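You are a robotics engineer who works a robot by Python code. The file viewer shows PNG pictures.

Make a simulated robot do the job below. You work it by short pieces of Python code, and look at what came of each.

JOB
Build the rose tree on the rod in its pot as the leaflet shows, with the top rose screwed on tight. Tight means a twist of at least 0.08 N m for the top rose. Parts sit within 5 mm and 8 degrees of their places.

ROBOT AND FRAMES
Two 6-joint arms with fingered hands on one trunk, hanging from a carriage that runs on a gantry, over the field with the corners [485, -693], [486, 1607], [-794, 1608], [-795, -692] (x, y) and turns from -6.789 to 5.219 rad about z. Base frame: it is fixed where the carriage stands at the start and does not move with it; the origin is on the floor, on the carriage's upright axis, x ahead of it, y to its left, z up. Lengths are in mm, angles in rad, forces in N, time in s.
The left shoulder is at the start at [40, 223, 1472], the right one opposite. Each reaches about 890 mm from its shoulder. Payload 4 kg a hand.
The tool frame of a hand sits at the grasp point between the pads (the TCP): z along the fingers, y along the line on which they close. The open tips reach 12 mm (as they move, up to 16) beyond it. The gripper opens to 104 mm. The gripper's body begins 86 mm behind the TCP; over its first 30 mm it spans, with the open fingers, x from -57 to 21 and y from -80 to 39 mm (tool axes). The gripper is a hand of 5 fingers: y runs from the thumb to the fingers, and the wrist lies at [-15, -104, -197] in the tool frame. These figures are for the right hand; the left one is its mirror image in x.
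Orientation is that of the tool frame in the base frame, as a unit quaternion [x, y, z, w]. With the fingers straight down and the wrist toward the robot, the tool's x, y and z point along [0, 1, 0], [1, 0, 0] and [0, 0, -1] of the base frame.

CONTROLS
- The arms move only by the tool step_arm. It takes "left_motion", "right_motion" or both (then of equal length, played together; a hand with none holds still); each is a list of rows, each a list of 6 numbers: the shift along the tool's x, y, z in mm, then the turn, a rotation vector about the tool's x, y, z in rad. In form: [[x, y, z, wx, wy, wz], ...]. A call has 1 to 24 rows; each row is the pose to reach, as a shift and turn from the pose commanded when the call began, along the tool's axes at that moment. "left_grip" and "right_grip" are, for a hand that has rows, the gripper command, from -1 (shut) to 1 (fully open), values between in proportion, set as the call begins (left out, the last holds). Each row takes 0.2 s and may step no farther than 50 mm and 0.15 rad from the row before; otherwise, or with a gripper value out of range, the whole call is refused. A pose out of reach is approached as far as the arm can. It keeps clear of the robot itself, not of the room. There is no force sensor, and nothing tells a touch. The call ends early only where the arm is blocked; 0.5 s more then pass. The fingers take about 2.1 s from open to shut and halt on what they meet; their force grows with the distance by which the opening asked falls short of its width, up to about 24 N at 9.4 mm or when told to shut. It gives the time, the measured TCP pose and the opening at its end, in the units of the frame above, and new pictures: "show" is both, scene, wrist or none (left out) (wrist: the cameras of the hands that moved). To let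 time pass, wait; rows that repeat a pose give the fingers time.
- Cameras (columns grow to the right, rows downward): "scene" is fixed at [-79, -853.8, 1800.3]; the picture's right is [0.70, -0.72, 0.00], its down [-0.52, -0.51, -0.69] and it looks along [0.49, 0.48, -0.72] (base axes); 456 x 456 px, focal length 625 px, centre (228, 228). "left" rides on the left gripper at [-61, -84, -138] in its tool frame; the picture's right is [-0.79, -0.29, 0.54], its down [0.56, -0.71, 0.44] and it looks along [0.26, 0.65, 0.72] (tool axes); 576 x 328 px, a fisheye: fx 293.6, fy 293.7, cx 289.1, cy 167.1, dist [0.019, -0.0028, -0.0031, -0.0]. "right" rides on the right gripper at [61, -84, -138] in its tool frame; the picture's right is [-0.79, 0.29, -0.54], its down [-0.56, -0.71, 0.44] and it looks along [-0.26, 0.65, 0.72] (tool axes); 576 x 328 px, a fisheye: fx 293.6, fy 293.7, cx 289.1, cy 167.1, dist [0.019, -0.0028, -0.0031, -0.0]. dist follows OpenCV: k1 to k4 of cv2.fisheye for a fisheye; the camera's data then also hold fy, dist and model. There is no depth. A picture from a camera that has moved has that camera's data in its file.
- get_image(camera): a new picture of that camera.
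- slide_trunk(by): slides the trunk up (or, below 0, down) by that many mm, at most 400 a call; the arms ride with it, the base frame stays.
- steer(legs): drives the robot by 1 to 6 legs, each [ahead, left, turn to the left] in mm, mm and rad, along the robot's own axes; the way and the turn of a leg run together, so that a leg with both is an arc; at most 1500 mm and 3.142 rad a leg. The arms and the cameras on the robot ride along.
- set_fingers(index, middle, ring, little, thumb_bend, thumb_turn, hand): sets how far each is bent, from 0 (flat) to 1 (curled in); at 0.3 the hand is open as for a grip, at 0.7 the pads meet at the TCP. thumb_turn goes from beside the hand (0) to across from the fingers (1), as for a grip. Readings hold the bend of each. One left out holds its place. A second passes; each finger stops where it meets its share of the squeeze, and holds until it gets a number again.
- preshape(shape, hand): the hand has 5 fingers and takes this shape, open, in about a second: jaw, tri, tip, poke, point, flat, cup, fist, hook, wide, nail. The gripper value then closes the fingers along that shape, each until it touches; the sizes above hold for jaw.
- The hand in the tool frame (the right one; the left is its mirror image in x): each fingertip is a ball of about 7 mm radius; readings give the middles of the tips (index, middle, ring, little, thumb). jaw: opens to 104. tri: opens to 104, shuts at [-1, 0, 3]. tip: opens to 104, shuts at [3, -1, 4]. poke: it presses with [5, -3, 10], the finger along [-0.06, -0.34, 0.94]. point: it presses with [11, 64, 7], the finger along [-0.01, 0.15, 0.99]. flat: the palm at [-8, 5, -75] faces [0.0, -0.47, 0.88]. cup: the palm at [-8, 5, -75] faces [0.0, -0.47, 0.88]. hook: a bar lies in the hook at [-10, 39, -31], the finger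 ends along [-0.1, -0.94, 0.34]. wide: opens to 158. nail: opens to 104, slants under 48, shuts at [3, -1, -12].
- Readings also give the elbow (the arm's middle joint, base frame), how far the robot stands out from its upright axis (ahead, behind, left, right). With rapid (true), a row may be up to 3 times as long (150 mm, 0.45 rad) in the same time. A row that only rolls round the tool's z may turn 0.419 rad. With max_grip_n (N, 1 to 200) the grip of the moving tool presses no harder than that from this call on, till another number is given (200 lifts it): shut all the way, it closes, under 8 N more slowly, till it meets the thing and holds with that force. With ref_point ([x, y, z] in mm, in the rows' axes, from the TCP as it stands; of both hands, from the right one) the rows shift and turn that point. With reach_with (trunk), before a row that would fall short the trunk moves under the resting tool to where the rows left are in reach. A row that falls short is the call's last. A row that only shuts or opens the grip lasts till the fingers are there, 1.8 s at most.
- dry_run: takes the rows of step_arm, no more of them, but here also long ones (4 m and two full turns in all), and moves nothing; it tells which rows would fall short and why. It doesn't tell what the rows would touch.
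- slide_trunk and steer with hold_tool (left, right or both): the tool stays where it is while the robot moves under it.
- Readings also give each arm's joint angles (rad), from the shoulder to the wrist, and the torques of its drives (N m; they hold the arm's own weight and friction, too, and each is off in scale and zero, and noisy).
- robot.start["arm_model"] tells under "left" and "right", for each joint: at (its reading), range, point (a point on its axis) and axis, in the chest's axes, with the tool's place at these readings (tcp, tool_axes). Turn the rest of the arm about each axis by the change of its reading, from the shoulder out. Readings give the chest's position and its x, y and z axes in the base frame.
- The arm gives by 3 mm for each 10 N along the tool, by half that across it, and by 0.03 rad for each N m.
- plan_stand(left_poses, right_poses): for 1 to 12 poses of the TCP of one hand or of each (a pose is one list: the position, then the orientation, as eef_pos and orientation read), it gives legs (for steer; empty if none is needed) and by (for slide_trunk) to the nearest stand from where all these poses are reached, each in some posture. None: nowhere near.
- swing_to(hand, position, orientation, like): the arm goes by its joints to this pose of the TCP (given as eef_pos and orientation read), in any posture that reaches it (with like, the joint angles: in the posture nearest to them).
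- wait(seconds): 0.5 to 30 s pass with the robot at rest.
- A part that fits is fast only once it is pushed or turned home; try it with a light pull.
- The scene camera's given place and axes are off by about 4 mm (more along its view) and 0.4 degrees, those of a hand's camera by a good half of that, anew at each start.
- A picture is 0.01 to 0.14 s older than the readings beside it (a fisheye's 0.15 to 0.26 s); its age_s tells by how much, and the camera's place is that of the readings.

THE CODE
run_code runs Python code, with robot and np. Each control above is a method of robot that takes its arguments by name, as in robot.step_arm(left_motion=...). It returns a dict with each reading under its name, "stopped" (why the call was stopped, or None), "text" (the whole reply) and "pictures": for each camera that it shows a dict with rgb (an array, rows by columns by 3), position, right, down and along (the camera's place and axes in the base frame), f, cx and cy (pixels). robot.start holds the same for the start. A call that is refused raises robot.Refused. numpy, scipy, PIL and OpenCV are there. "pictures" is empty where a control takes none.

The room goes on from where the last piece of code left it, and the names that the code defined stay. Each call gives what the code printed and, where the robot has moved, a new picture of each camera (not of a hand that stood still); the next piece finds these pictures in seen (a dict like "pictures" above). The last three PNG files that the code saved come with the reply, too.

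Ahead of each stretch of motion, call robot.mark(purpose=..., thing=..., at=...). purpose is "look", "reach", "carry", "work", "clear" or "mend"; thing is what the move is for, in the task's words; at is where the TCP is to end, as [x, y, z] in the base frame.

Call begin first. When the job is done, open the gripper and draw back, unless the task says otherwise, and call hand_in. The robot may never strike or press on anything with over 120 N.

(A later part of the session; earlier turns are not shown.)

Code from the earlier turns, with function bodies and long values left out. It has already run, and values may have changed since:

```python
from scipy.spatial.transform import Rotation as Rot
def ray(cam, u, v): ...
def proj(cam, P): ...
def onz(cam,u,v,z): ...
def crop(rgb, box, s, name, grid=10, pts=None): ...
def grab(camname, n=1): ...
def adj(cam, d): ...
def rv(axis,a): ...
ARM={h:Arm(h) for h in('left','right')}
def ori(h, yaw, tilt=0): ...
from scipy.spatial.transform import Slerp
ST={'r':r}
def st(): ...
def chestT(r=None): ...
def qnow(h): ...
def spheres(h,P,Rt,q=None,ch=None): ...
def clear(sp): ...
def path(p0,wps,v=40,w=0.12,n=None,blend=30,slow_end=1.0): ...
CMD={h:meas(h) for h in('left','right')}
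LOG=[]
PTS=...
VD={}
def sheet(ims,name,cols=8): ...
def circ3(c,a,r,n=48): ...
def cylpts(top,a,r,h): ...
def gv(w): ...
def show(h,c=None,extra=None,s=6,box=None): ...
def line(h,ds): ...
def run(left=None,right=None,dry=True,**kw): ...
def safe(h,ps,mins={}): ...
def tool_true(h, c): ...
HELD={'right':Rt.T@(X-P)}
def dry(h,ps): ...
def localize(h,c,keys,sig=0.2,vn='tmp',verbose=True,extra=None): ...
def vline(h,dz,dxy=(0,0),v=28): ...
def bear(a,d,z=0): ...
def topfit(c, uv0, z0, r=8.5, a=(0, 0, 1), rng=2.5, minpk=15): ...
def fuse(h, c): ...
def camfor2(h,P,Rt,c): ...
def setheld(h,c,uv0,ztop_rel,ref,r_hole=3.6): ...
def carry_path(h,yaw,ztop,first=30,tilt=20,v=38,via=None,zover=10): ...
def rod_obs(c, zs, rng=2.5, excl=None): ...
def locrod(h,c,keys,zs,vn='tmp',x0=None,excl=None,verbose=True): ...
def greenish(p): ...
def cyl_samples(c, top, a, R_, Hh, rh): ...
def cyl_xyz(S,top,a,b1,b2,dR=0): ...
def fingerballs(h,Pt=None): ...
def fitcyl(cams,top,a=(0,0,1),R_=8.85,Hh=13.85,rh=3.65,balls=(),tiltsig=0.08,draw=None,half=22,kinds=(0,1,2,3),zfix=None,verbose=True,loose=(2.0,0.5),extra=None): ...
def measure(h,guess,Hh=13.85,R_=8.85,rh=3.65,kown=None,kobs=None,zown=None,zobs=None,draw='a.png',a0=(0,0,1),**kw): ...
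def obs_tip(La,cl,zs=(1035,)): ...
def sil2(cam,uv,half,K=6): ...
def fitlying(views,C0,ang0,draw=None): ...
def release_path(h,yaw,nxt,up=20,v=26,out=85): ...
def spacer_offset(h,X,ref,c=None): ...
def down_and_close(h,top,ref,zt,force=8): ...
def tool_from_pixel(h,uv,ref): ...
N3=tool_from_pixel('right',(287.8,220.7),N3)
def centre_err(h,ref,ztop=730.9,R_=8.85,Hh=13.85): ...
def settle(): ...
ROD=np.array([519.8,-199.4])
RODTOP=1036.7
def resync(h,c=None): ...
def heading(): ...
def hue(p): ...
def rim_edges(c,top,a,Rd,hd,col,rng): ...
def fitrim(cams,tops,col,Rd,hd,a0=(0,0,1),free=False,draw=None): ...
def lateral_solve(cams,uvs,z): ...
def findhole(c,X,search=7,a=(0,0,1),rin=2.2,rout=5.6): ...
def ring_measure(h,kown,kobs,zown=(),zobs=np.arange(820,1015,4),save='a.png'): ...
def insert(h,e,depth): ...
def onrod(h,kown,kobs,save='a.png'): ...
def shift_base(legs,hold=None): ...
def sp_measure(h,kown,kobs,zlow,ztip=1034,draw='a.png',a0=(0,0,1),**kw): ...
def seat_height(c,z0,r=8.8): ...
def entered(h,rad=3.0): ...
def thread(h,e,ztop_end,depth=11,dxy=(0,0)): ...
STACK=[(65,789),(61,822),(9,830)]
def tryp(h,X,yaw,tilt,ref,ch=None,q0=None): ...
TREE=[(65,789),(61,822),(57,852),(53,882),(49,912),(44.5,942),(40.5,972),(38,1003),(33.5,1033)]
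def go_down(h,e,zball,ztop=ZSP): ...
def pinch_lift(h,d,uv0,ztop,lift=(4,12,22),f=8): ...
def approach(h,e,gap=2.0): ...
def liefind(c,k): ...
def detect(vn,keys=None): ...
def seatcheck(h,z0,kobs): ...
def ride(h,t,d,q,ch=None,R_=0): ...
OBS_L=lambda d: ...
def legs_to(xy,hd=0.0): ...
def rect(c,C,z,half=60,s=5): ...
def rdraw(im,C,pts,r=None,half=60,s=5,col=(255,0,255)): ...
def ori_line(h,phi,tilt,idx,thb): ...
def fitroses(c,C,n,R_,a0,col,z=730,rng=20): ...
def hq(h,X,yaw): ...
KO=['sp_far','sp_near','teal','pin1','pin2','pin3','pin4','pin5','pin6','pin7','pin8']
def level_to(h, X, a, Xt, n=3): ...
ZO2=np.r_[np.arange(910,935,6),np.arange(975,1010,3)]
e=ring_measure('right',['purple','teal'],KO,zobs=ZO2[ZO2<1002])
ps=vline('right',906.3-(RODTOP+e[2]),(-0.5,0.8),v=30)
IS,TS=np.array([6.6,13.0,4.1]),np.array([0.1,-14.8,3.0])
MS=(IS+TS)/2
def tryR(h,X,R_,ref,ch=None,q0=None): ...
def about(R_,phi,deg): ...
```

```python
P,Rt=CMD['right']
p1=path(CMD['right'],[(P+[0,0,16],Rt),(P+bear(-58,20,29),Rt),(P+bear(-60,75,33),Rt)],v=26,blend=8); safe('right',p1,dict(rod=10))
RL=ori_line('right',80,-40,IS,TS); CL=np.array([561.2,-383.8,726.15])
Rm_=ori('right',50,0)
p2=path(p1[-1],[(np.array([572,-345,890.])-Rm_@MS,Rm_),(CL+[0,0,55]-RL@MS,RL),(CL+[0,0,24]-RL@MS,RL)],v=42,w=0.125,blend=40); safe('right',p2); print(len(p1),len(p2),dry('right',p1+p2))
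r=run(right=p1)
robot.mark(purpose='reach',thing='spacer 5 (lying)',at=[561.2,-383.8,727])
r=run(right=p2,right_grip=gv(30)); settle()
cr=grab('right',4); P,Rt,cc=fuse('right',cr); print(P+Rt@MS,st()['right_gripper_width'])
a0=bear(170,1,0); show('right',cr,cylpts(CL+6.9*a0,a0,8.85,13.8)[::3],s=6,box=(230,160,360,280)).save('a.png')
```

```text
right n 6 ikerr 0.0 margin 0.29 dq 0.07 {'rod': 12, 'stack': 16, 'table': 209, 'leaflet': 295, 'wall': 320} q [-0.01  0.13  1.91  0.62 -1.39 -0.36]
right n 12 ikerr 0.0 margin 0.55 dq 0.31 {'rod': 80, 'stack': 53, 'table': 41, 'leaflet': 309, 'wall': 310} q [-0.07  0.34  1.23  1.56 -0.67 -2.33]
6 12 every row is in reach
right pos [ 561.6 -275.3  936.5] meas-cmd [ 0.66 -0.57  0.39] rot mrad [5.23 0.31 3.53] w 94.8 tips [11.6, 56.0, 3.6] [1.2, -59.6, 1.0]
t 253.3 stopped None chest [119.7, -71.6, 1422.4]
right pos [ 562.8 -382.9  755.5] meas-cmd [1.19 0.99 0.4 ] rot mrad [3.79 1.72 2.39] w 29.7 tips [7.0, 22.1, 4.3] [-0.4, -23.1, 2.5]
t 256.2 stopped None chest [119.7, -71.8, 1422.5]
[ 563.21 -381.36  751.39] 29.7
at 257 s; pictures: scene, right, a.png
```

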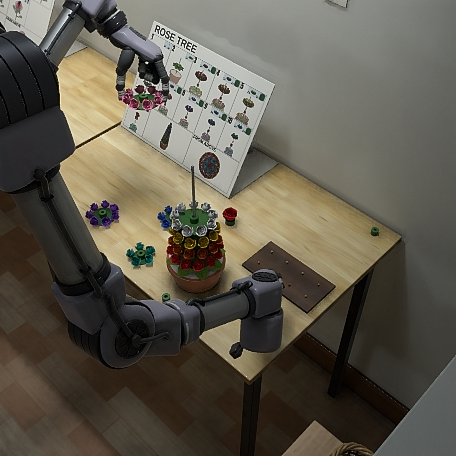

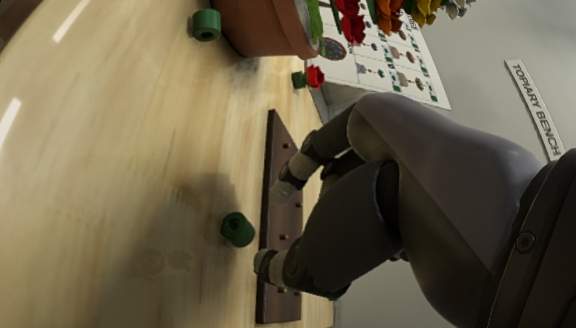

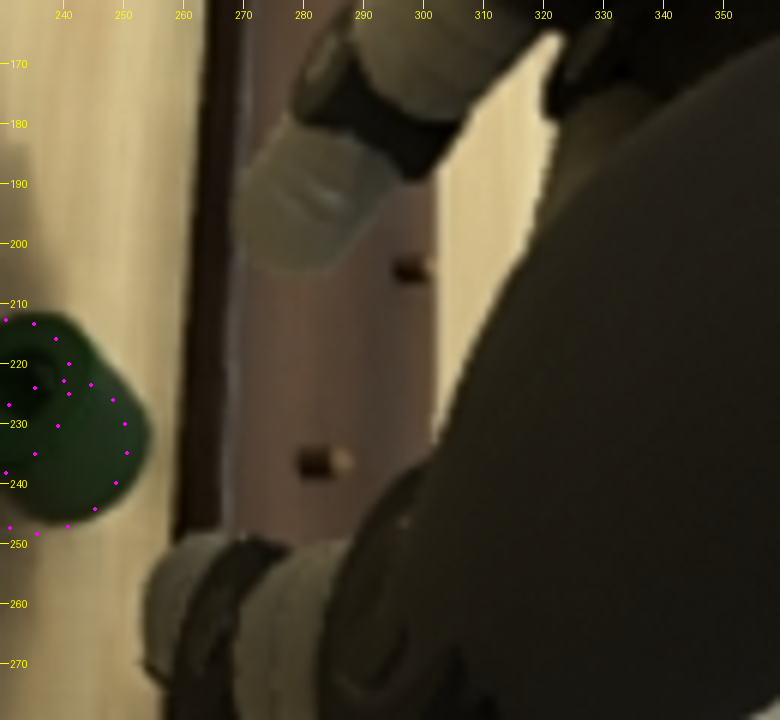

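```python
def rotcam(c,Rm,C):
    d=dict(c); d['position']=Rm@(np.array(c['position'])-C)+np.r_[ROD,800]
    for k in('right','down','along'): d[k]=Rm@np.array(c[k])
    return d
def fitlie(c,C0,b0,balls=(),draw='a.png',gain=1.0,tiltsig=0.08,kinds=(0,1,3)):
    a=bear(b0,1,0); Rm=np.array([np.cross([0,0,1.],a),[0,0,1.],a]); assert np.linalg.det(Rm)>0.99
    c2=rotcam(c,Rm,C0); c2['rgb']=np.clip(c['rgb']*gain,0,255).astype('u1'); O=np.r_[ROD,800]
    top,ax=fitcyl([c2],O+[0,0,6.9],balls=[(Rm@(B-C0)+O,r_) for B,r_ in balls],loose=(0.01,),draw=draw,tiltsig=tiltsig,kinds=kinds,half=24,verbose=False)
    C=Rm.T@(top-6.92*ax-O)+C0; ax=Rm.T@ax; print('centre',C,'bearing %.1f rise %.1f'%(np.degrees(np.arctan2(ax[1],ax[0])),np.degrees(np.arcsin(ax[2])))); return C,ax
u=np.array([238.2,229.2]); C0=cc['position']+ray(cc,*u)*np.linalg.norm(CL-cc['position']); print(C0,cc['position'])
C,ax=fitlie(cc,C0,170,gain=1.6); C,ax=fitlie(cc,C,np.degrees(np.arctan2(ax[1],ax[0])),gain=1.6)
print(C-(P+Rt@MS), proj(cc,P+Rt@MS))
cw=localize('right',cr,['pin5','pin6','pin7','pin1','pin2','lie2'])
```

```text
[ 562.17 -382.57  728.56] [ 407.46 -429.    813.1 ]
centre [ 564.09 -382.34  727.56] bearing 166.4 rise 5.5
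centre [ 564.13 -382.34  727.52] bearing 166.5 rise 5.4
[  0.91  -0.98 -23.87] [273.61 225.93]
localize right [-0.2  -0.04 -0.78  0.03 -0.05 -0.02] {'pin6': [0.07, -4.48], 'pin7': [-3.66, 0.07]}
at 257 s; pictures: a.png
```

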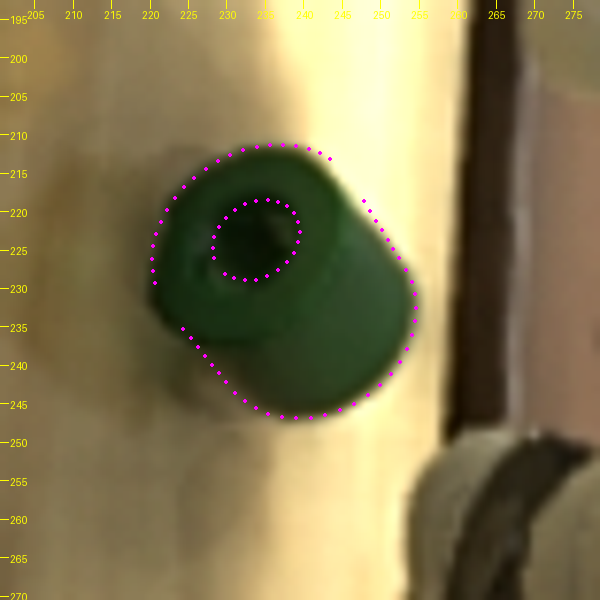

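```python
d=np.array([0.3,-1.05,-22.2]); r=run(right=line('right',[d*[1,1,.4],d*[1,1,.8],d*[1,1,.95],d])); settle()
cr=grab('right',4); P,Rt,cc=fuse('right',cr); n=P+Rt@MS
C,ax=fitlie(cc,n+[0,0,-1.5],169,balls=fingerballs('right',(P,Rt)),gain=1.6,tiltsig=0.02,draw='b.png'); print(n,C-n,proj(cc,C),proj(cc,n),st()['right_gripper_width'],st()['right_fingertips'][::4],st()['right_joint torques'])
c_=dict(cr); c_['rgb']=np.clip(cr['rgb']*1.6,0,255).astype('u1')
show('right',c_,np.array([P+Rt@np.array(t) for t in st()['right_fingertips'][::4]]),s=7,box=(235,170,335,280)).save('a.png')
```

```text
right pos [ 563.4 -384.4  734.5] meas-cmd [1.49 0.54 1.6 ] rot mrad [-0.94  0.55  2.84] w 29.4 tips [7.0, 22.1, 4.3] [-1.9, -20.6, 2.7]
t 257.9 stopped None chest [119.7, -71.9, 1422.5]
centre [ 563.13 -383.21  727.68] bearing 168.6 rise -1.5
[ 563.3  -383.95  730.07] [-0.17  0.74 -2.39] [269.8  224.86] [273.61 225.93] 29.4 [[7.0, 22.1, 4.3], [-0.9, -21.9, 2.8]] [4.94, 6.07, -0.01, 3.63, -0.23, 0.29, 0.16]
at 258 s; pictures: scene, right, b.png, a.png
```

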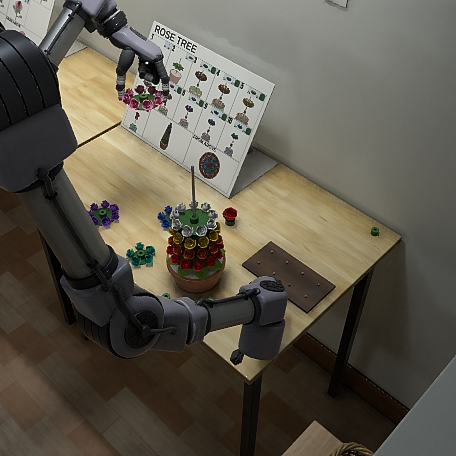

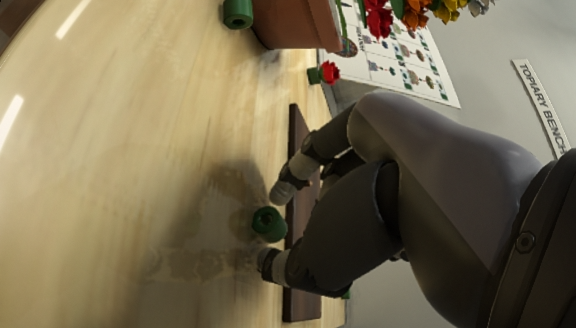

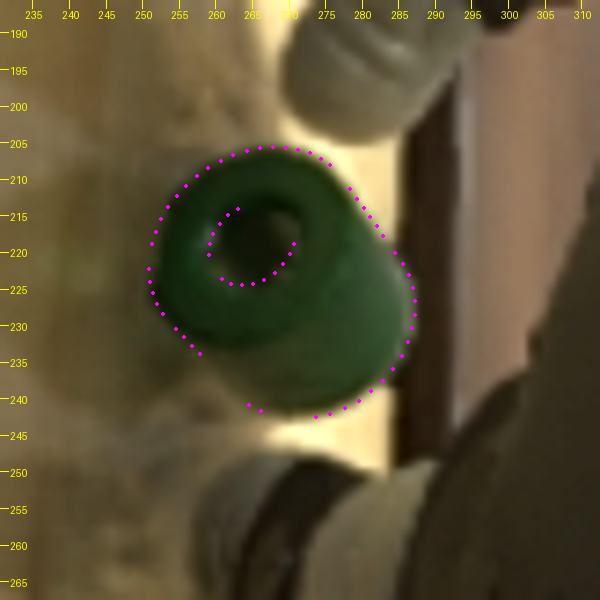

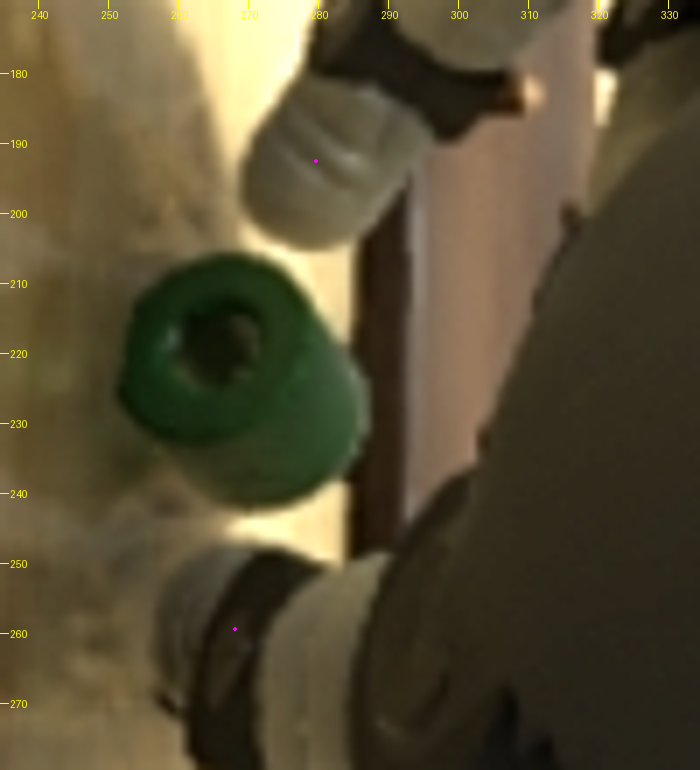

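```python
r=run(right=line('right',[[0,0.3,0.3]]),right_grip=-1,max_grip_n=6); settle(); settle()
def lookl(gain=1.6,box=(235,170,335,280)):
    c=grab('right',4); P,Rt,cc=fuse('right',c); c_=dict(c); c_['rgb']=np.clip(c['rgb']*gain,0,255).astype('u1'); print(st()['right_gripper_width'],st()['right_fingertips'][::4],P+Rt@MS)
    return c,show('right',c_,np.array([P+Rt@np.array(t) for t in st()['right_fingertips'][::4]]),s=6,box=box)
c1,im1=lookl(); im1.save('a.png')
```

```text
right pos [ 563.  -384.1  732.9] meas-cmd [ 1.09  0.54 -0.3 ] rot mrad [1.94 2.08 1.72] w 11.5 tips [6.0, 10.5, 3.7] [-1.6, -15.1, 1.8]
t 259.9 stopped None chest [119.7, -71.9, 1422.5]
10.0 [[6.0, 10.5, 3.7], [-1.6, -15.1, 1.8]] [ 562.69 -383.65  728.57]
at 261 s; pictures: scene, right, a.png
```

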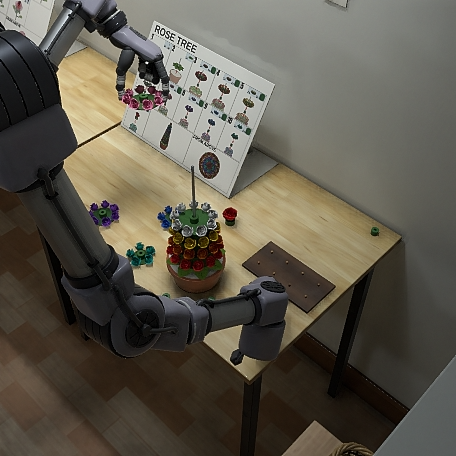

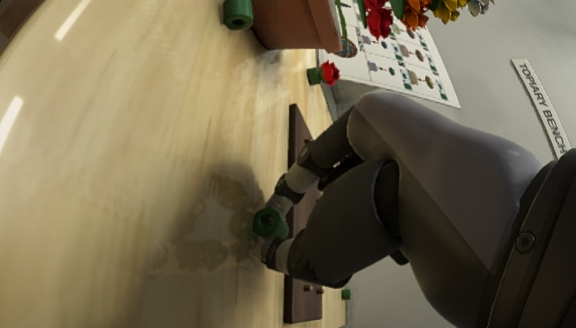

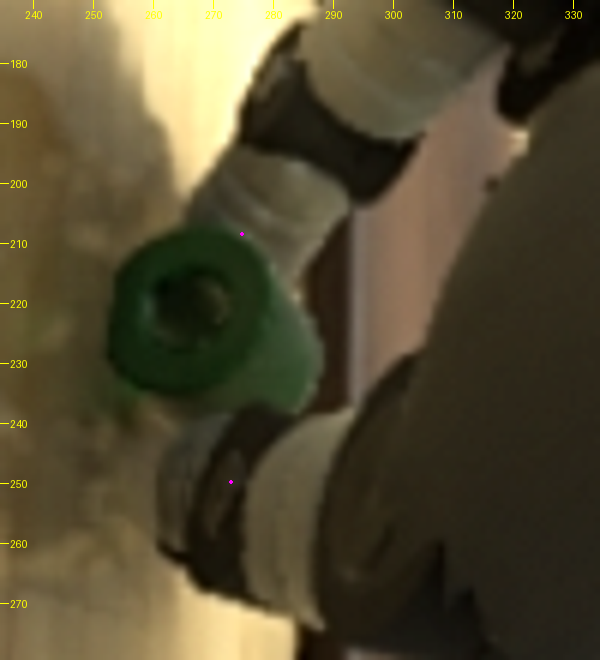

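```python
r=run(right=line('right',[[0,0,3],[0,0,9],[0,0,14]])); settle()
c2,im2=lookl(); sheet([im1,im2],'a.png')
P,Rt,cc=fuse('right',c2); n=P+Rt@MS
C,ax=fitlie(cc,n+[0,0,-1.5],169,balls=fingerballs('right',(P,Rt)),gain=1.6,tiltsig=0.1,draw='b.png'); print(C-n)
```

```text
right pos [ 563.2 -384.   746.9] meas-cmd [ 1.29  0.64 -0.3 ] rot mrad [0.46 4.3  1.1 ] w 7.5 tips [6.1, 4.6, 3.4] [0.2, -8.8, 0.7]
t 261.9 stopped None chest [119.8, -71.8, 1422.4]
0.0 [[6.4, 2.8, 3.7], [0.8, -8.1, 3.1]] [ 563.32 -384.19  742.01]
Traceback (most recent call last):
  File "code155", line 4, in <module>
    C,ax=fitlie(cc,n+[0,0,-1.5],169,balls=fingerballs('right',(P,Rt)),gain=1.6,tiltsig=0.1,draw='b.png'); print(C-n)
         ~~~~~~^^^^^^^^^^^^^^^^^^^^^^^^^^^^^^^^^^^^^^^^^^^^^^^^^^^^^^^^^^^^^^^^^^^^^^^^^^^^^^^^^^^^^^^^^
  File "code152", line 9, in fitlie
    top,ax=fitcyl([c2],O+[0,0,6.9],balls=[(Rm@(B-C0)+O,r_) for B,r_ in balls],loose=(0.01,),draw=draw,tiltsig=tiltsig,kinds=kinds,half=24,verbose=False)
           ~~~~~~^^^^^^^^^^^^^^^^^^^^^^^^^^^^^^^^^^^^^^^^^^^^^^^^^^^^^^^^^^^^^^^^^^^^^^^^^^^^^^^^^^^^^^^^^^^^^^^^^^^^^^^^^^^^^^^^^^^^^^^^^^^^^^^^^^^^^^^
  File "code61", line 29, in fitcyl
    s=least_squares(f,x,loss=loss,f_scale=4 if it<2 else 1.8,x_scale=[1,1,1,.05,.05]+[1]*(2*nc)); x=s.x
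  File "code61", line 25, in f
    return np.r_[np.concatenate(r),(x[3:5]-xa0)/tiltsig,x[5:]/np.repeat(loose[:nc],2),0 if zfix is None else (x[2]-zfix)/0.05]
                 ~~~~~~~~~~~~~~^^^
ValueError: need at least one array to concatenate
at 262 s; pictures: scene, right, a.png
```

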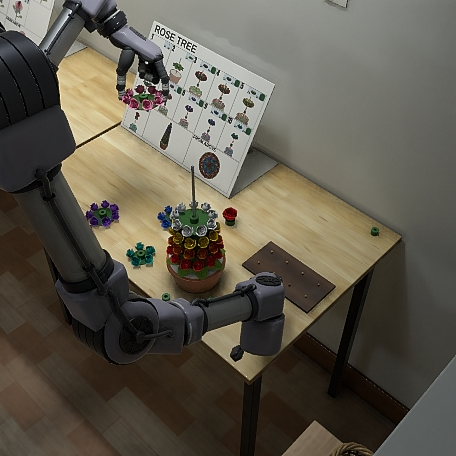

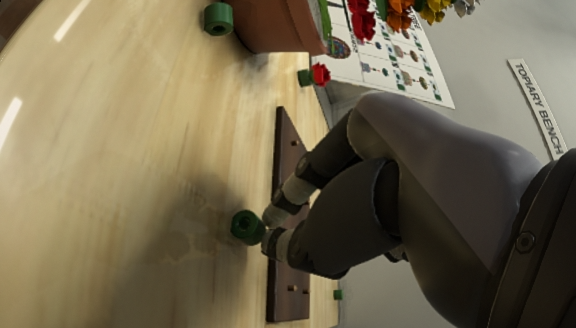

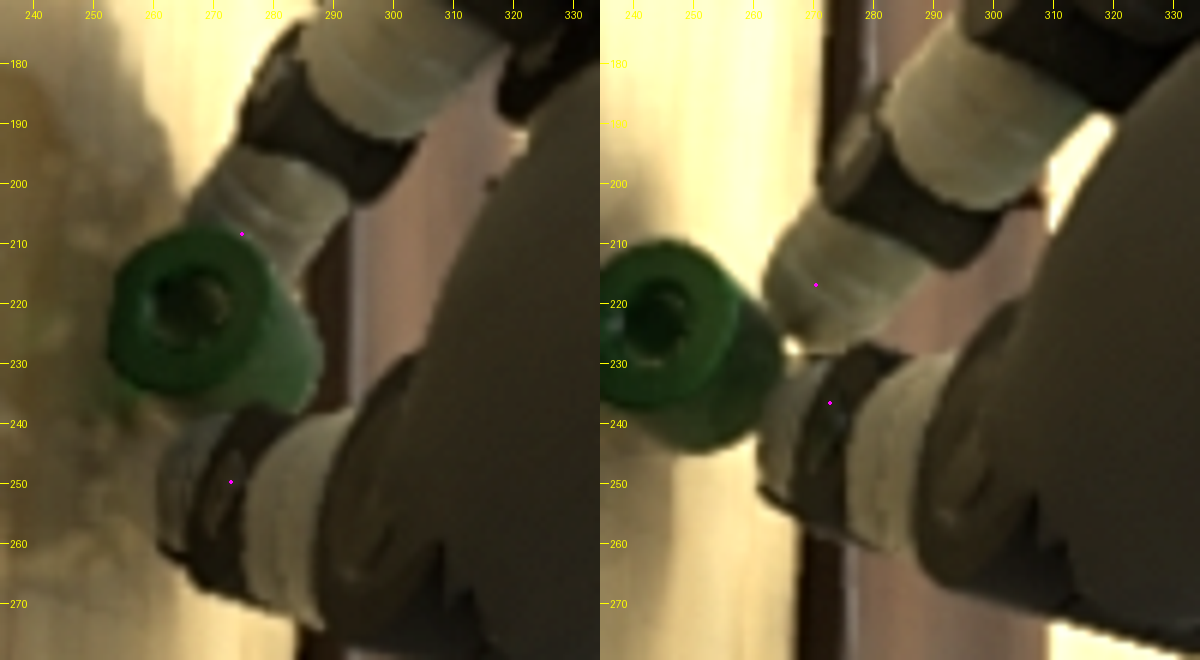

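```python
IN,TN=np.array([4.6,12,-12.0]),np.array([0,-16.6,-12.5]); MN=(IN+TN)/2
for t0 in(0,-12):
    R_=ori('right',78,t0); print(t0,tryR('right',[561.2,-383.8,729],R_,MN))
    for ph in(-30,-10,10,30,50):
        R3=ori('right',ph,t0+90); q0=np.array([-0.1,0.4,2.1,1.3,-1.0,0.6])
        print('   ',ph,tryR('right',np.r_[ROD,1062],R3,MN,q0=q0),tryR('right',np.r_[ROD,965],R3,MN,q0=q0))
print([ (l[0],) for l in LOG[-1:]]); print(N3)
```

```text
0 (18.4, 0.28, {'rod': 138, 'stack': 76, 'table': 13, 'leaflet': 312, 'wall': 321}, array([ 0.59,  0.24,  0.31,  0.98, -1.11, -2.04]))
    -30 (0.0, 0.35, {'rod': 16, 'stack': 93, 'table': 271, 'leaflet': 373, 'wall': 395}, array([-0.5 ,  0.  ,  2.17,  1.35, -0.41,  0.25])) (0.0, 0.54, {'rod': 13, 'stack': -2, 'table': 174, 'leaflet': 328, 'wall': 395}, array([-0.4 ,  0.14,  1.76,  2.21, -0.43, -0.55]))
    -10 (0.0, 0.45, {'rod': 16, 'stack': 93, 'table': 271, 'leaflet': 364, 'wall': 386}, array([-0.37,  0.28,  2.06,  1.68, -0.62,  0.18])) (0.0, 0.64, {'rod': 13, 'stack': -2, 'table': 174, 'leaflet': 319, 'wall': 386}, array([-0.27,  0.24,  1.67,  2.01, -0.74, -0.27]))
    10 (0.0, 0.64, {'rod': 16, 'stack': 93, 'table': 271, 'leaflet': 348, 'wall': 369}, array([-0.18,  0.37,  1.87,  1.87, -0.99,  0.13])) (0.0, 0.68, {'rod': 13, 'stack': -2, 'table': 174, 'leaflet': 306, 'wall': 369}, array([-0.09,  0.28,  1.48,  1.94, -1.13, -0.19]))
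    30 (0.0, 0.59, {'rod': 16, 'stack': 93, 'table': 271, 'leaflet': 326, 'wall': 353}, array([ 0.05,  0.34,  1.64,  1.89, -1.42,  0.12])) (0.0, 0.47, {'rod': 13, 'stack': -2, 'table': 174, 'leaflet': 284, 'wall': 353}, array([ 0.15,  0.25,  1.22,  1.83, -1.53, -0.19]))
    50 (0.0, 0.17, {'rod': 16, 'stack': 93, 'table': 271, 'leaflet': 306, 'wall': 294}, array([ 0.27,  0.25,  1.38,  1.83, -1.84,  0.09])) (0.0, 0.11, {'rod': 13, 'stack': -2, 'table': 174, 'leaflet': 263, 'wall': 294}, array([ 0.44,  0.17,  0.82,  1.63, -1.9 , -0.32]))
-12 (0.0, 0.66, {'rod': 133, 'stack': 71, 'table': 12, 'leaflet': 318, 'wall': 335}, array([ 0.29,  0.25,  0.81,  1.03, -1.05, -1.99]))
    -30 (0.0, 0.26, {'rod': 20, 'stack': 102, 'table': 296, 'leaflet': 374, 'wall': 394}, array([-0.5 , -0.13,  2.25,  0.83, -0.58,  0.5 ])) (0.0, 0.4, {'rod': 14, 'stack': 5, 'table': 199, 'leaflet': 329, 'wall': 394}, array([-0.45, -0.01,  1.95,  1.31, -0.4 ,  0.08]))
    -10 (0.0, 0.34, {'rod': 20, 'stack': 102, 'table': 296, 'leaflet': 365, 'wall': 385}, array([-0.38,  0.21,  2.18,  1.23, -0.72,  0.42])) (0.0, 0.6, {'rod': 14, 'stack': 5, 'table': 199, 'leaflet': 319, 'wall': 385}, array([-0.32,  0.2 ,  1.85,  1.56, -0.69, -0.  ]))
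    10 (0.0, 0.5, {'rod': 20, 'stack': 102, 'table': 296, 'leaflet': 357, 'wall': 370}, array([-0.19,  0.37,  2.01,  1.59, -1.  ,  0.25])) (0.0, 0.68, {'rod': 14, 'stack': 5, 'table': 199, 'leaflet': 312, 'wall': 370}, array([-0.14,  0.28,  1.67,  1.68, -1.06, -0.08]))
    30 (0.0, 0.6, {'rod': 20, 'stack': 102, 'table': 296, 'leaflet': 333, 'wall': 350}, array([ 0.03,  0.35,  1.78,  1.71, -1.41,  0.14])) (0.0, 0.54, {'rod': 14, 'stack': 5, 'table': 199, 'leaflet': 291, 'wall': 350}, array([ 0.09,  0.26,  1.42,  1.67, -1.46, -0.16]))
    50 (0.0, 0.19, {'rod': 20, 'stack': 102, 'table': 296, 'leaflet': 311, 'wall': 294}, array([ 0.25,  0.25,  1.53,  1.7 , -1.82,  0.05])) (0.0, 0.17, {'rod': 14, 'stack': 5, 'table': 199, 'leaflet': 268, 'wall': 294}, array([ 0.34,  0.18,  1.11,  1.54, -1.84, -0.3 ]))
[('right',)]
[  2.27  -2.31 -12.25]
at 262 s; pictures: none, as the robot has not moved
```

```python
robot.mark(purpose='mend',thing='spacer 5 (lying)',at=[561.2,-383.8,717])
RN=ori('right',73,-12); CL=np.array([561.3,-384.0,726.15])
p1=path(CMD['right'],[(CL+[0,0,60]-RN@MN,RN)],n=5); safe('right',p1); r=run(right=p1)
ST['r']=robot.preshape(shape='nail',hand='right')
p2=path(CMD['right'],[(CL+[0,0,32]-RN@MN,RN)],n=6); r=run(right=p2,right_grip=gv(31)); settle()
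cr=grab('right',4); P,Rt,cc=fuse('right',cr); print(P+Rt@MN,st()['right_gripper_width'],st()['right_fingertips'][::4])
show('right',cr,np.r_[cylpts(CL+6.9*a0,a0,8.85,13.8)[::3],[P+Rt@np.array(t) for t in st()['right_fingertips'][::4]]],s=6,box=(220,160,350,290)).save('a.png')
```

```text
right n 5 ikerr 0.0 margin 0.69 dq 0.26 {'rod': 131, 'stack': 69, 'table': 38, 'leaflet': 327, 'wall': 334} q [ 0.11  0.29  1.25  0.96 -1.12 -1.65]
right pos [ 567.5 -383.7  773.7] meas-cmd [ 0.94 -0.5  -0.95] rot mrad [ 6.29 -0.09  6.72] w 0.0 tips [5.8, 3.5, 5.4] [-1.9, -5.9, 3.9]
t 263.9 stopped None chest [119.7, -71.7, 1422.4]
right pos [ 568.2 -383.3  745.5] meas-cmd [ 1.64 -0.1  -1.15] rot mrad [ 6.29 -0.09  6.72] w 35.0 tips [7.8, 21.7, -12.4] [0.1, -23.5, -14.2]
t 266.7 stopped None chest [119.8, -71.7, 1422.4]
[ 563.57 -383.12  758.03] 31.4 [[8.1, 20.3, -13.1], [-0.2, -22.6, -13.6]]
at 267 s; pictures: scene, right, a.png
```

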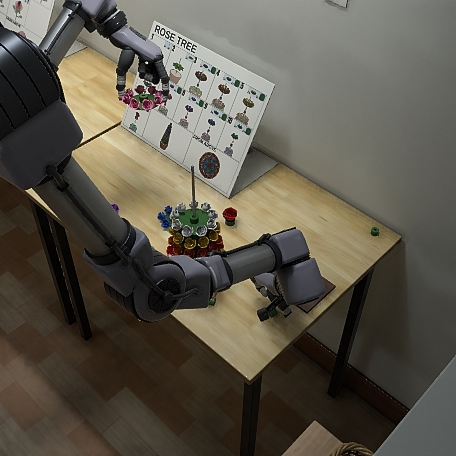

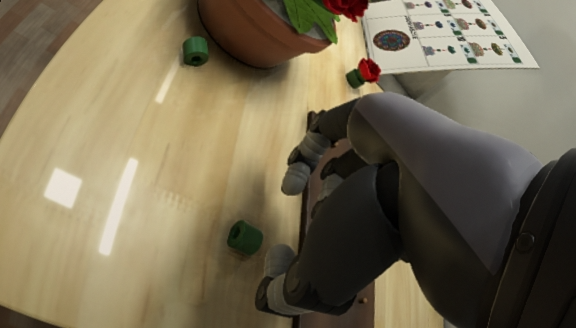

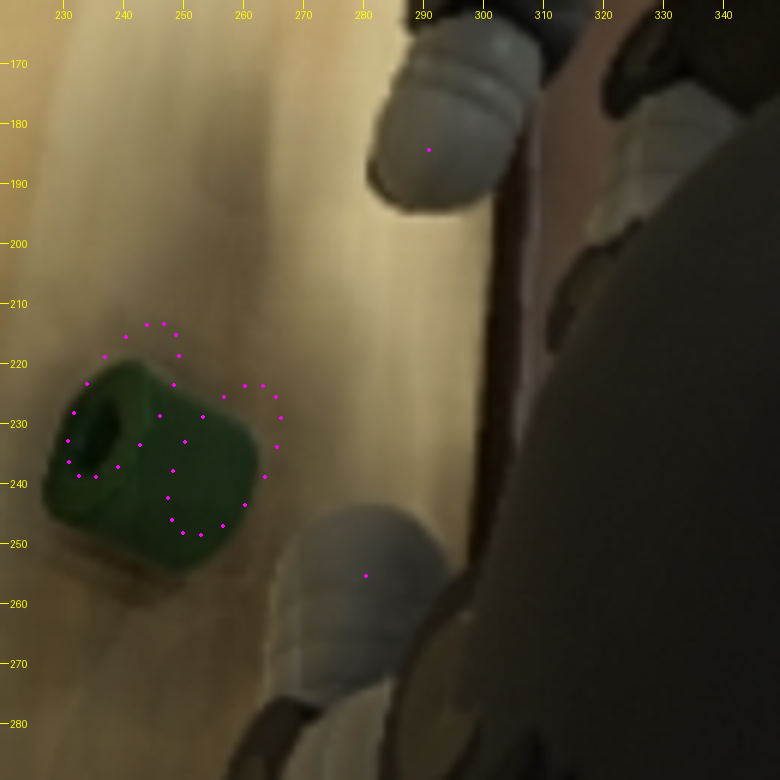

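```python
for i in range(2):
    cr=grab('right',4); P,Rt,cc=fuse('right',cr); C0=onz(cc,245,237.5,726.15)
    xy,ang=fitlying([(cc,26)],C0,[np.radians(170)],draw='a.png'); print(xy,ang)
C,ax=fitlie(cc,np.r_[xy,726.15],ang,gain=1.6,tiltsig=0.02,draw='b.png')
tp=[P+Rt@np.array(t) for t in st()['right_fingertips'][::4]]; print(tp,np.degrees(np.arctan2(*(tp[0]-tp[1])[1::-1])))
```

```text
[(171, np.float64(2.9))]
[ 558.37 -389.73] 171.38578650160363
[(171, np.float64(2.8))]
[ 558.39 -389.72] 171.26389079198387
centre [ 560.35 -388.79  723.  ] bearing 172.4 rise 1.0
[array([ 564.41, -359.78,  757.74]), array([ 559.85, -403.19,  759.81])] 83.99548634860302
at 267 s; pictures: a.png, b.png
```

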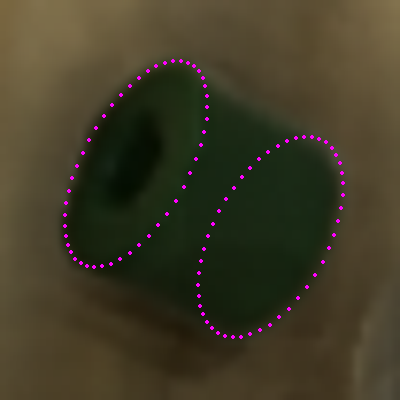

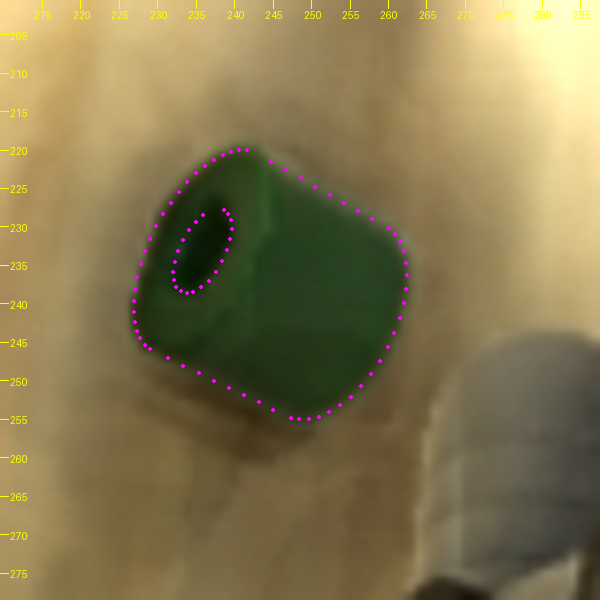

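```python
MN=np.array([3.3,-1.6,-12.8]); n=P+Rt@MN; d=np.array([558.3,-389.2,729.0])-n; print(n,d)
r=run(right=line('right',[d*[.7,.7,.25],d*[1,1,.6],d*[1,1,.88],d])); settle()
c1,im1=lookl(1.6,(240,160,345,290)); im1.save('a.png')
P,Rt,cc=fuse('right',c1); n=P+Rt@MN
C,ax=fitlie(cc,n+[0,0,-3],171,balls=fingerballs('right',(P,Rt)),gain=1.6,tiltsig=0.02,draw='b.png'); print(C-n,st()['right_joint torques'])
```

```text
[ 562.72 -382.13  758.37] [ -4.42  -7.07 -29.37]
right pos [ 563.6 -388.9  717.2] meas-cmd [ 1.46  1.37 -0.08] rot mrad [ 6.   -2.06  6.75] w 30.4 tips [7.5, 21.9, -12.5] [-0.2, -22.6, -13.6]
t 268.5 stopped None chest [119.9, -71.8, 1422.5]
31.0 [[7.5, 21.9, -12.5], [-0.2, -22.6, -13.6]] [ 561.26 -389.51  713.57]
centre [ 560.32 -388.63  723.03] bearing 171.0 rise 1.2
[ 2.49  0.7  -6.54] [10.13, 7.21, -0.04, 4.93, -0.35, 0.02, -0.07]
at 269 s; pictures: scene, right, a.png, b.png
```

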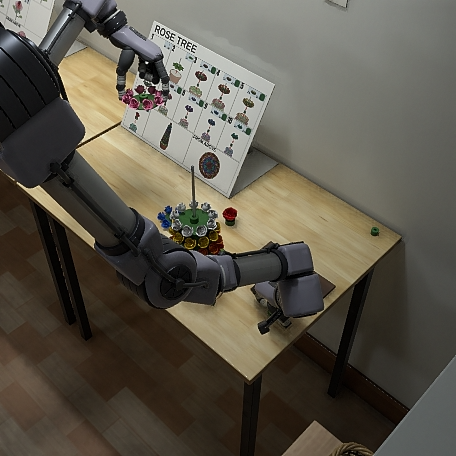

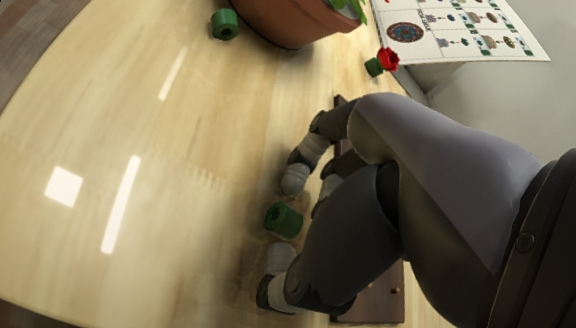

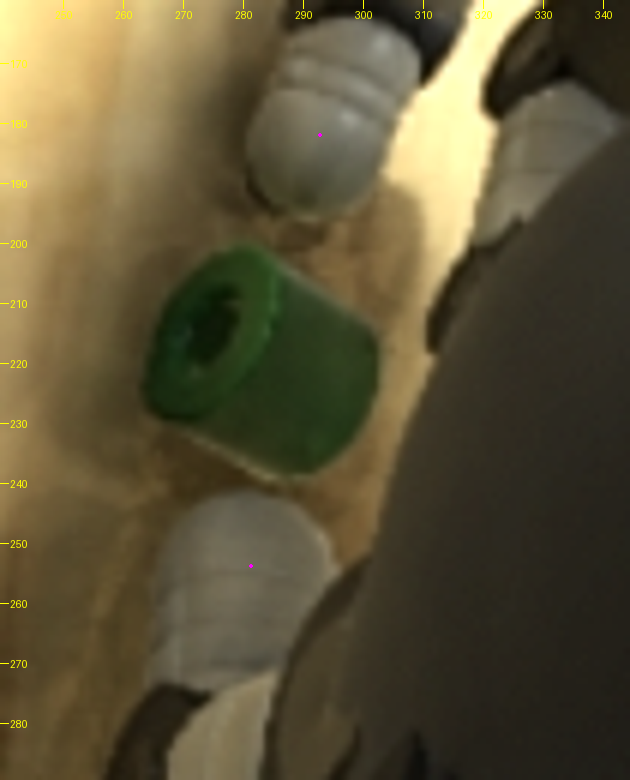

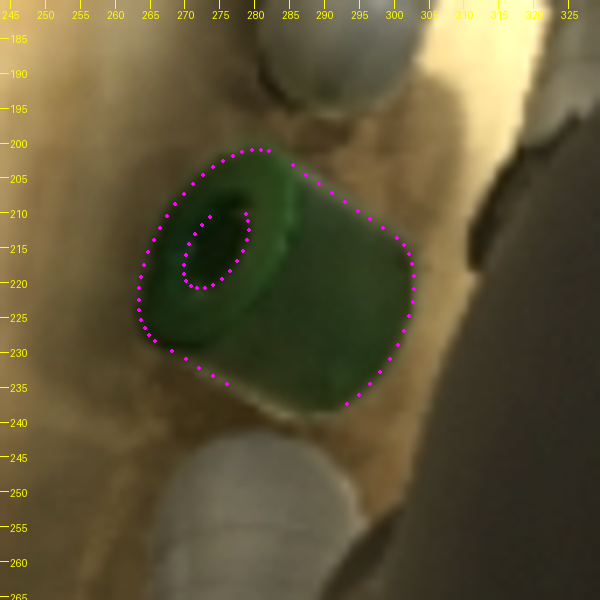

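```python
r=run(right=line('right',[[0,0,0]]),right_grip=-1,max_grip_n=5); settle(); settle()
c1,im1=lookl(1.6,(240,160,345,290)); ims=[im1]
if 7<st()['right_gripper_width']<19:
    r=run(right=line('right',[[0,0,4],[0,0,11],[0,0,16]])); settle(); settle()
    c2,im2=lookl(1.6,(240,160,345,290)); ims.append(im2)
sheet(ims,'a.png')
```

```text
right pos [ 563.4 -389.2  716.5] meas-cmd [ 1.26  1.07 -0.78] rot mrad [ 6.29 -0.09  6.72] w 14.7 tips [7.2, 11.0, -12.6] [0.8, -17.4, -13.5]
t 270.3 stopped None chest [119.7, -71.7, 1422.4]
11.3 [[7.2, 10.4, -12.2], [0.3, -16.0, -12.6]] [ 561.55 -388.74  713.09]
right pos [ 562.6 -389.5  733. ] meas-cmd [ 0.46  0.77 -0.28] rot mrad [4.32 0.2  6.51] w 11.3 tips [7.2, 10.4, -12.2] [0.3, -16.0, -12.6]
t 272.4 stopped None chest [119.8, -71.7, 1422.4]
11.3 [[7.2, 10.4, -12.2], [0.3, -16.0, -12.6]] [ 560.8  -389.26  729.04]
at 273 s; pictures: scene, right, a.png
```

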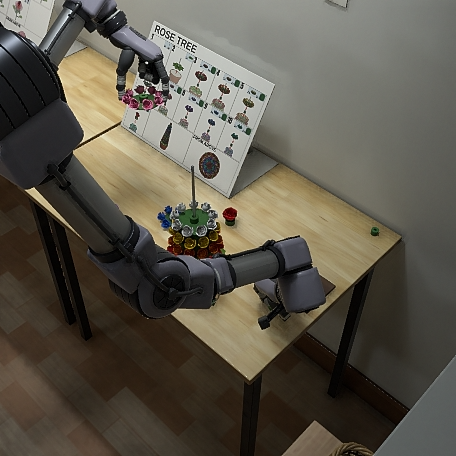

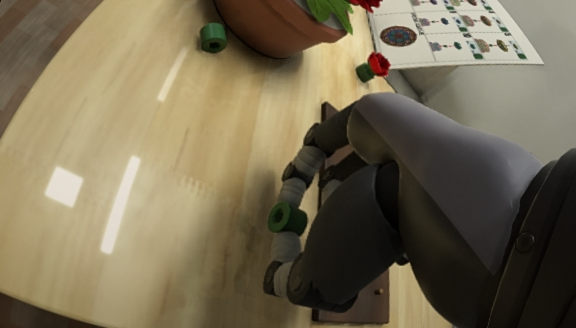

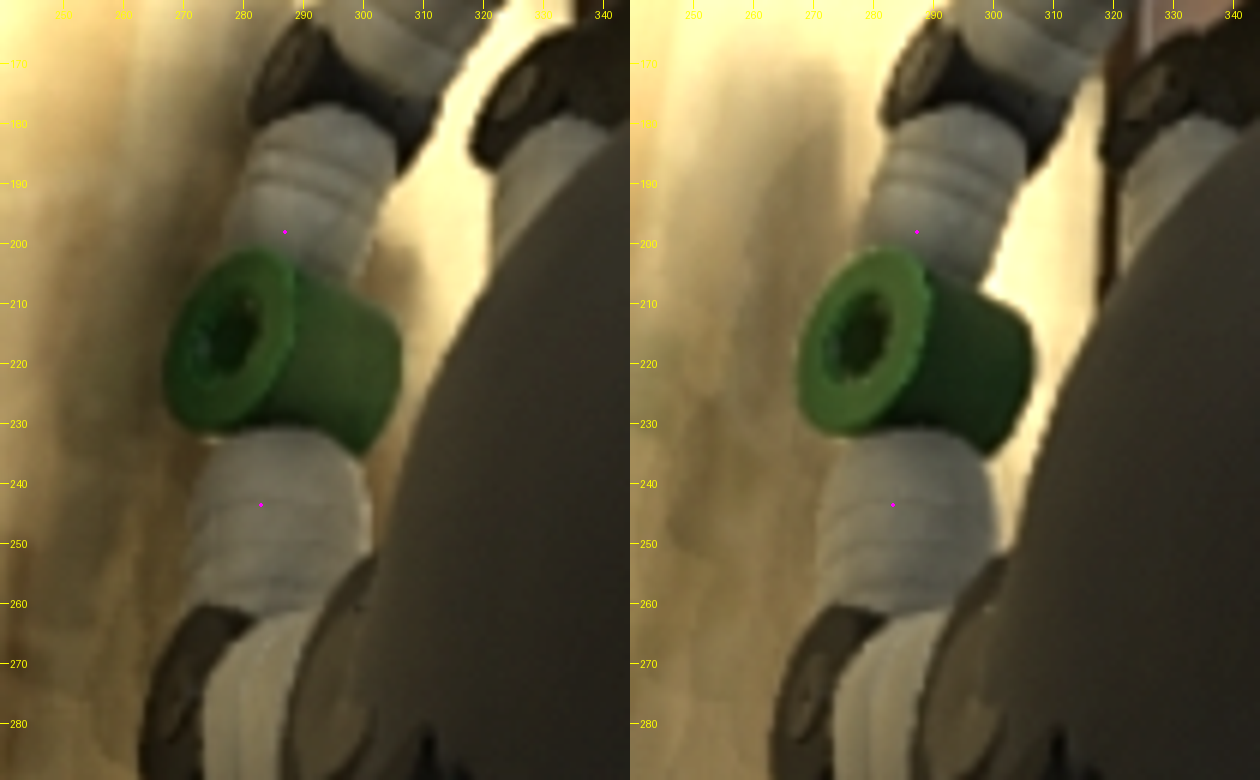

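```python
c3=grab('right',4); P,Rt,cc=fuse('right',c3); n=P+Rt@MN
C,ax=fitlie(cc,n+[0,0,-1],168,balls=fingerballs('right',(P,Rt)),gain=1.4,tiltsig=0.15,draw='b.png'); print(C-n)
C,ax=fitlie(cc,C,np.degrees(np.arctan2(ax[1],ax[0])),balls=fingerballs('right',(P,Rt)),gain=1.4,tiltsig=0.15,draw='b.png'); print(C-n)
AXT=Rt.T@ax; Ttop=C+6.92*ax; u=proj(cc,Ttop); print(AXT,Rt.T@(C-P),u)
# keep the pixel of the top face, but put the centre on the pinch line's depth
HELD['right']=Rt.T@(Ttop-P); print(HELD['right'])
def upright(h,axt,yaw):
    # tool orientation with the held axis up and tool y at this heading
    z=axt/np.linalg.norm(axt); y=np.array([0,1.,0])-z*z[1]; y/=np.linalg.norm(y); B=np.array([y,np.cross(z,y),z])
    return rv([0,0,1],np.radians(yaw))@B
for yw in(0,15,30): 
    R3=upright('right',AXT,yw); print(yw,R3[2],tryR('right',np.r_[ROD,1068],R3,HELD['right'],q0=q0),tryR('right',np.r_[ROD,965],R3,HELD['right'],q0=q0))
```

```text
centre [ 560.32 -388.62  741.43] bearing 178.4 rise 0.5
[ 2.91  0.42 -3.62]
centre [ 560.36 -388.61  741.38] bearing 178.5 rise 0.5
[ 2.96  0.43 -3.67]
[ 0.94 -0.26 -0.21] [ 1.4  -0.36 -8.65] [278.62 216.65]
[  7.92  -2.16 -10.09]
0 [ 0.94 -0.26 -0.21] (0.0, 0.36, {'rod': 19, 'stack': 102, 'table': 296, 'leaflet': 358, 'wall': 375}, array([-0.27,  0.3 ,  2.16,  1.23, -1.  ,  0.72])) (0.0, 0.63, {'rod': 15, 'stack': -1, 'table': 193, 'leaflet': 310, 'wall': 375}, array([-0.23,  0.23,  1.83,  1.38, -0.95,  0.36]))
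15 [ 0.94 -0.26 -0.21] (0.0, 0.5, {'rod': 19, 'stack': 102, 'table': 296, 'leaflet': 353, 'wall': 364}, array([-0.11,  0.37,  2.01,  1.46, -1.22,  0.56])) (0.0, 0.67, {'rod': 15, 'stack': -1, 'table': 193, 'leaflet': 304, 'wall': 364}, array([-0.08,  0.27,  1.68,  1.48, -1.23,  0.24]))
30 [ 0.94 -0.26 -0.21] (0.0, 0.49, {'rod': 19, 'stack': 102, 'table': 296, 'leaflet': 340, 'wall': 351}, array([ 0.06,  0.33,  1.84,  1.56, -1.51,  0.44])) (0.0, 0.49, {'rod': 15, 'stack': -1, 'table': 193, 'leaflet': 294, 'wall': 351}, array([ 0.09,  0.24,  1.49,  1.48, -1.52,  0.12]))
at 273 s; pictures: b.png
```

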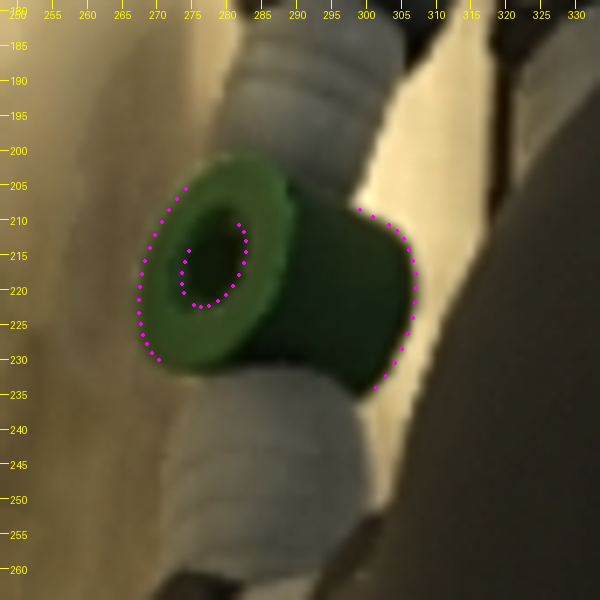

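```python
robot.mark(purpose='carry',thing='spacer 5',at=[519.8,-199.4,965])
R3=upright('right',AXT,15); R0=CMD['right'][1]; sl=Slerp([0,1],Rot.from_matrix([R0,R3])); H=HELD['right']
wp=[(np.array(X,float)-sl(s_).as_matrix()@H,sl(s_).as_matrix()) for X,s_ in(([552,-385,800],0.1),([545,-330,1020],0.75),([530,-250,1080],0.97),([*ROD,1078],1),([*ROD,1068],1))]
ps=path(CMD['right'],wp,v=38,w=0.125,blend=18); safe('right',ps); print(len(ps),[np.round(p+R_@H) .tolist() for p,R_ in ps[-7:]])
r=run(right=ps); settle()
a_=grab('right',4); b_=grab('left',4)
co=locrod('left',b_,KO,np.r_[np.arange(912,935,6),np.arange(975,1034,2)],'obs'); cw=locrod('right',a_,[],np.arange(930,1030,3),'own')
P,Rt=tool_true('right',cw); X=P+Rt@H; print(X-np.r_[ROD,RODTOP])
sheet([crop(c['rgb'],(u[0]-hf,u[1]-hf+10,u[0]+hf,u[1]+hf+10),300/hf,None,10,proj(c,np.r_[cylpts(X,[0,0,1],8.85,13.8)[::3],[np.r_[ROD,RODTOP]]])-.5) for c,hf in((cw,50),(co,35)) for u in[proj(c,X)]],'a.png')
```

```text
right n 19 ikerr 0.0 margin 0.48 dq 0.20 {'rod': 19, 'stack': 81, 'table': 46, 'leaflet': 329, 'wall': 312} q [-0.11  0.37  2.01  1.46 -1.22  0.56]
19 [[544.0, -324.0, 1024.0], [540.0, -302.0, 1041.0], [536.0, -279.0, 1058.0], [531.0, -257.0, 1075.0], [525.0, -226.0, 1079.0], [521.0, -203.0, 1077.0], [520.0, -199.0, 1068.0]]
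right pos [ 518.1 -193.2 1059.7] meas-cmd [ 0.89 -1.54  1.83] rot mrad [ 6.24 -1.85  6.18] w 10.6 tips [7.2, 10.4, -12.2] [1.0, -16.2, -13.2]
t 277.6 stopped None chest [119.8, -71.8, 1422.5]
loc left [-0.49  0.44  0.26 -0.77  0.87  2.15] {'sp_far': 0.49, 'sp_near': 0.07, 'teal': 0.44, 'pin1': 0.1, 'pin2': 0.06, 'pin3': 0.33, 'pin4': 0.66, 'pin5': 0.11, 'pin6': 0.44, 'pin7': 0.48, 'pin8': 0.41} rod [(918, 0.3), (1019, 0.3)] 2
loc right [ 0.2  -0.49  0.09  0.52  0.18 -0.26] {} rod [(930, -0.0), (933, 0.0), (936, -0.1)] 3
[ 2.47 -0.74 32.02]
at 278 s; pictures: scene, right, a.png
```

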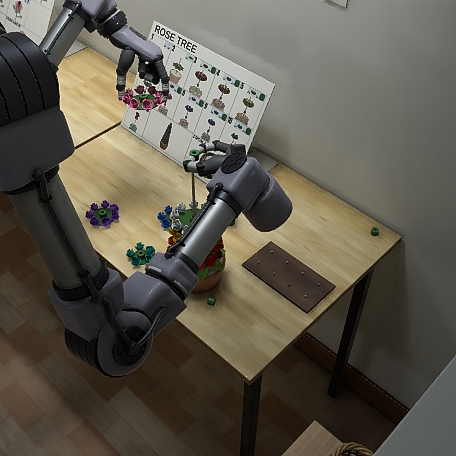

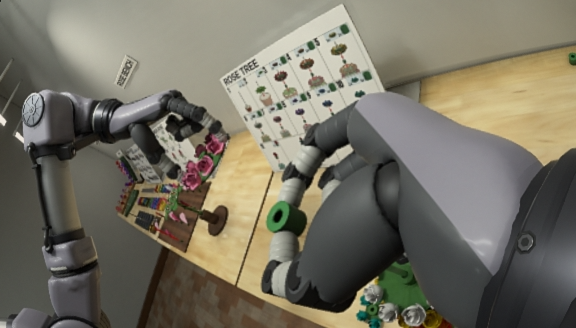

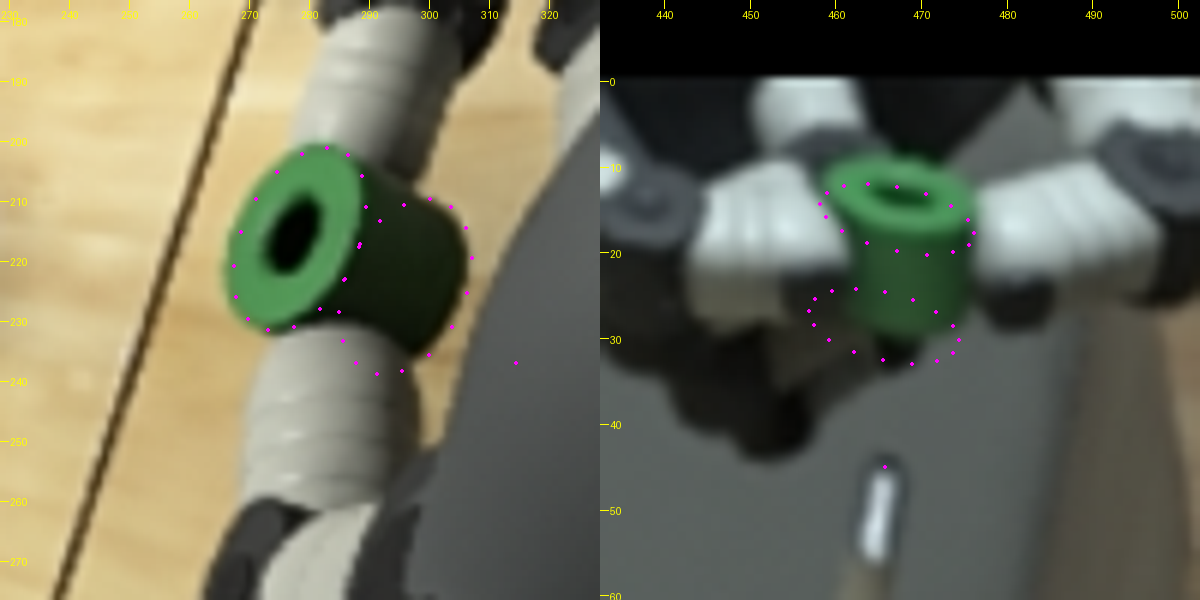

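```python
T=np.r_[ROD,903.5]; u=proj(cw,T); v=proj(cw,PTS['sp_far']); w_=proj(co,T)
cs=grab('scene',8); us=proj(adj(cs,VD['S10']) if 'S10' in VD else cs,np.r_[ROD,1050])
sheet([crop(a_['rgb'],(u[0]-45,u[1]-25,u[0]+25,u[1]+55),8,None,10,proj(cw,np.r_[circ3(T,[0,0,1],9,20),[PTS['teal']],[np.r_[ROD,z] for z in(903.5,915,925)]])-.5),crop(b_['rgb'],(w_[0]-15,w_[1]-15,w_[0]+15,w_[1]+15),16,None,10,proj(co,circ3(T,[0,0,1],9,20))-.5),crop(cs['rgb'],(us[0]-15,us[1]-15,us[0]+15,us[1]+25),16,None,10)],'a.png'); print(v,cw['position'],co['position'])
```

```text
[572.56  57.04] [ 496.19 -327.04 1164.38] [ 536.18   79.35 1194.47]
at 278 s; pictures: a.png
```

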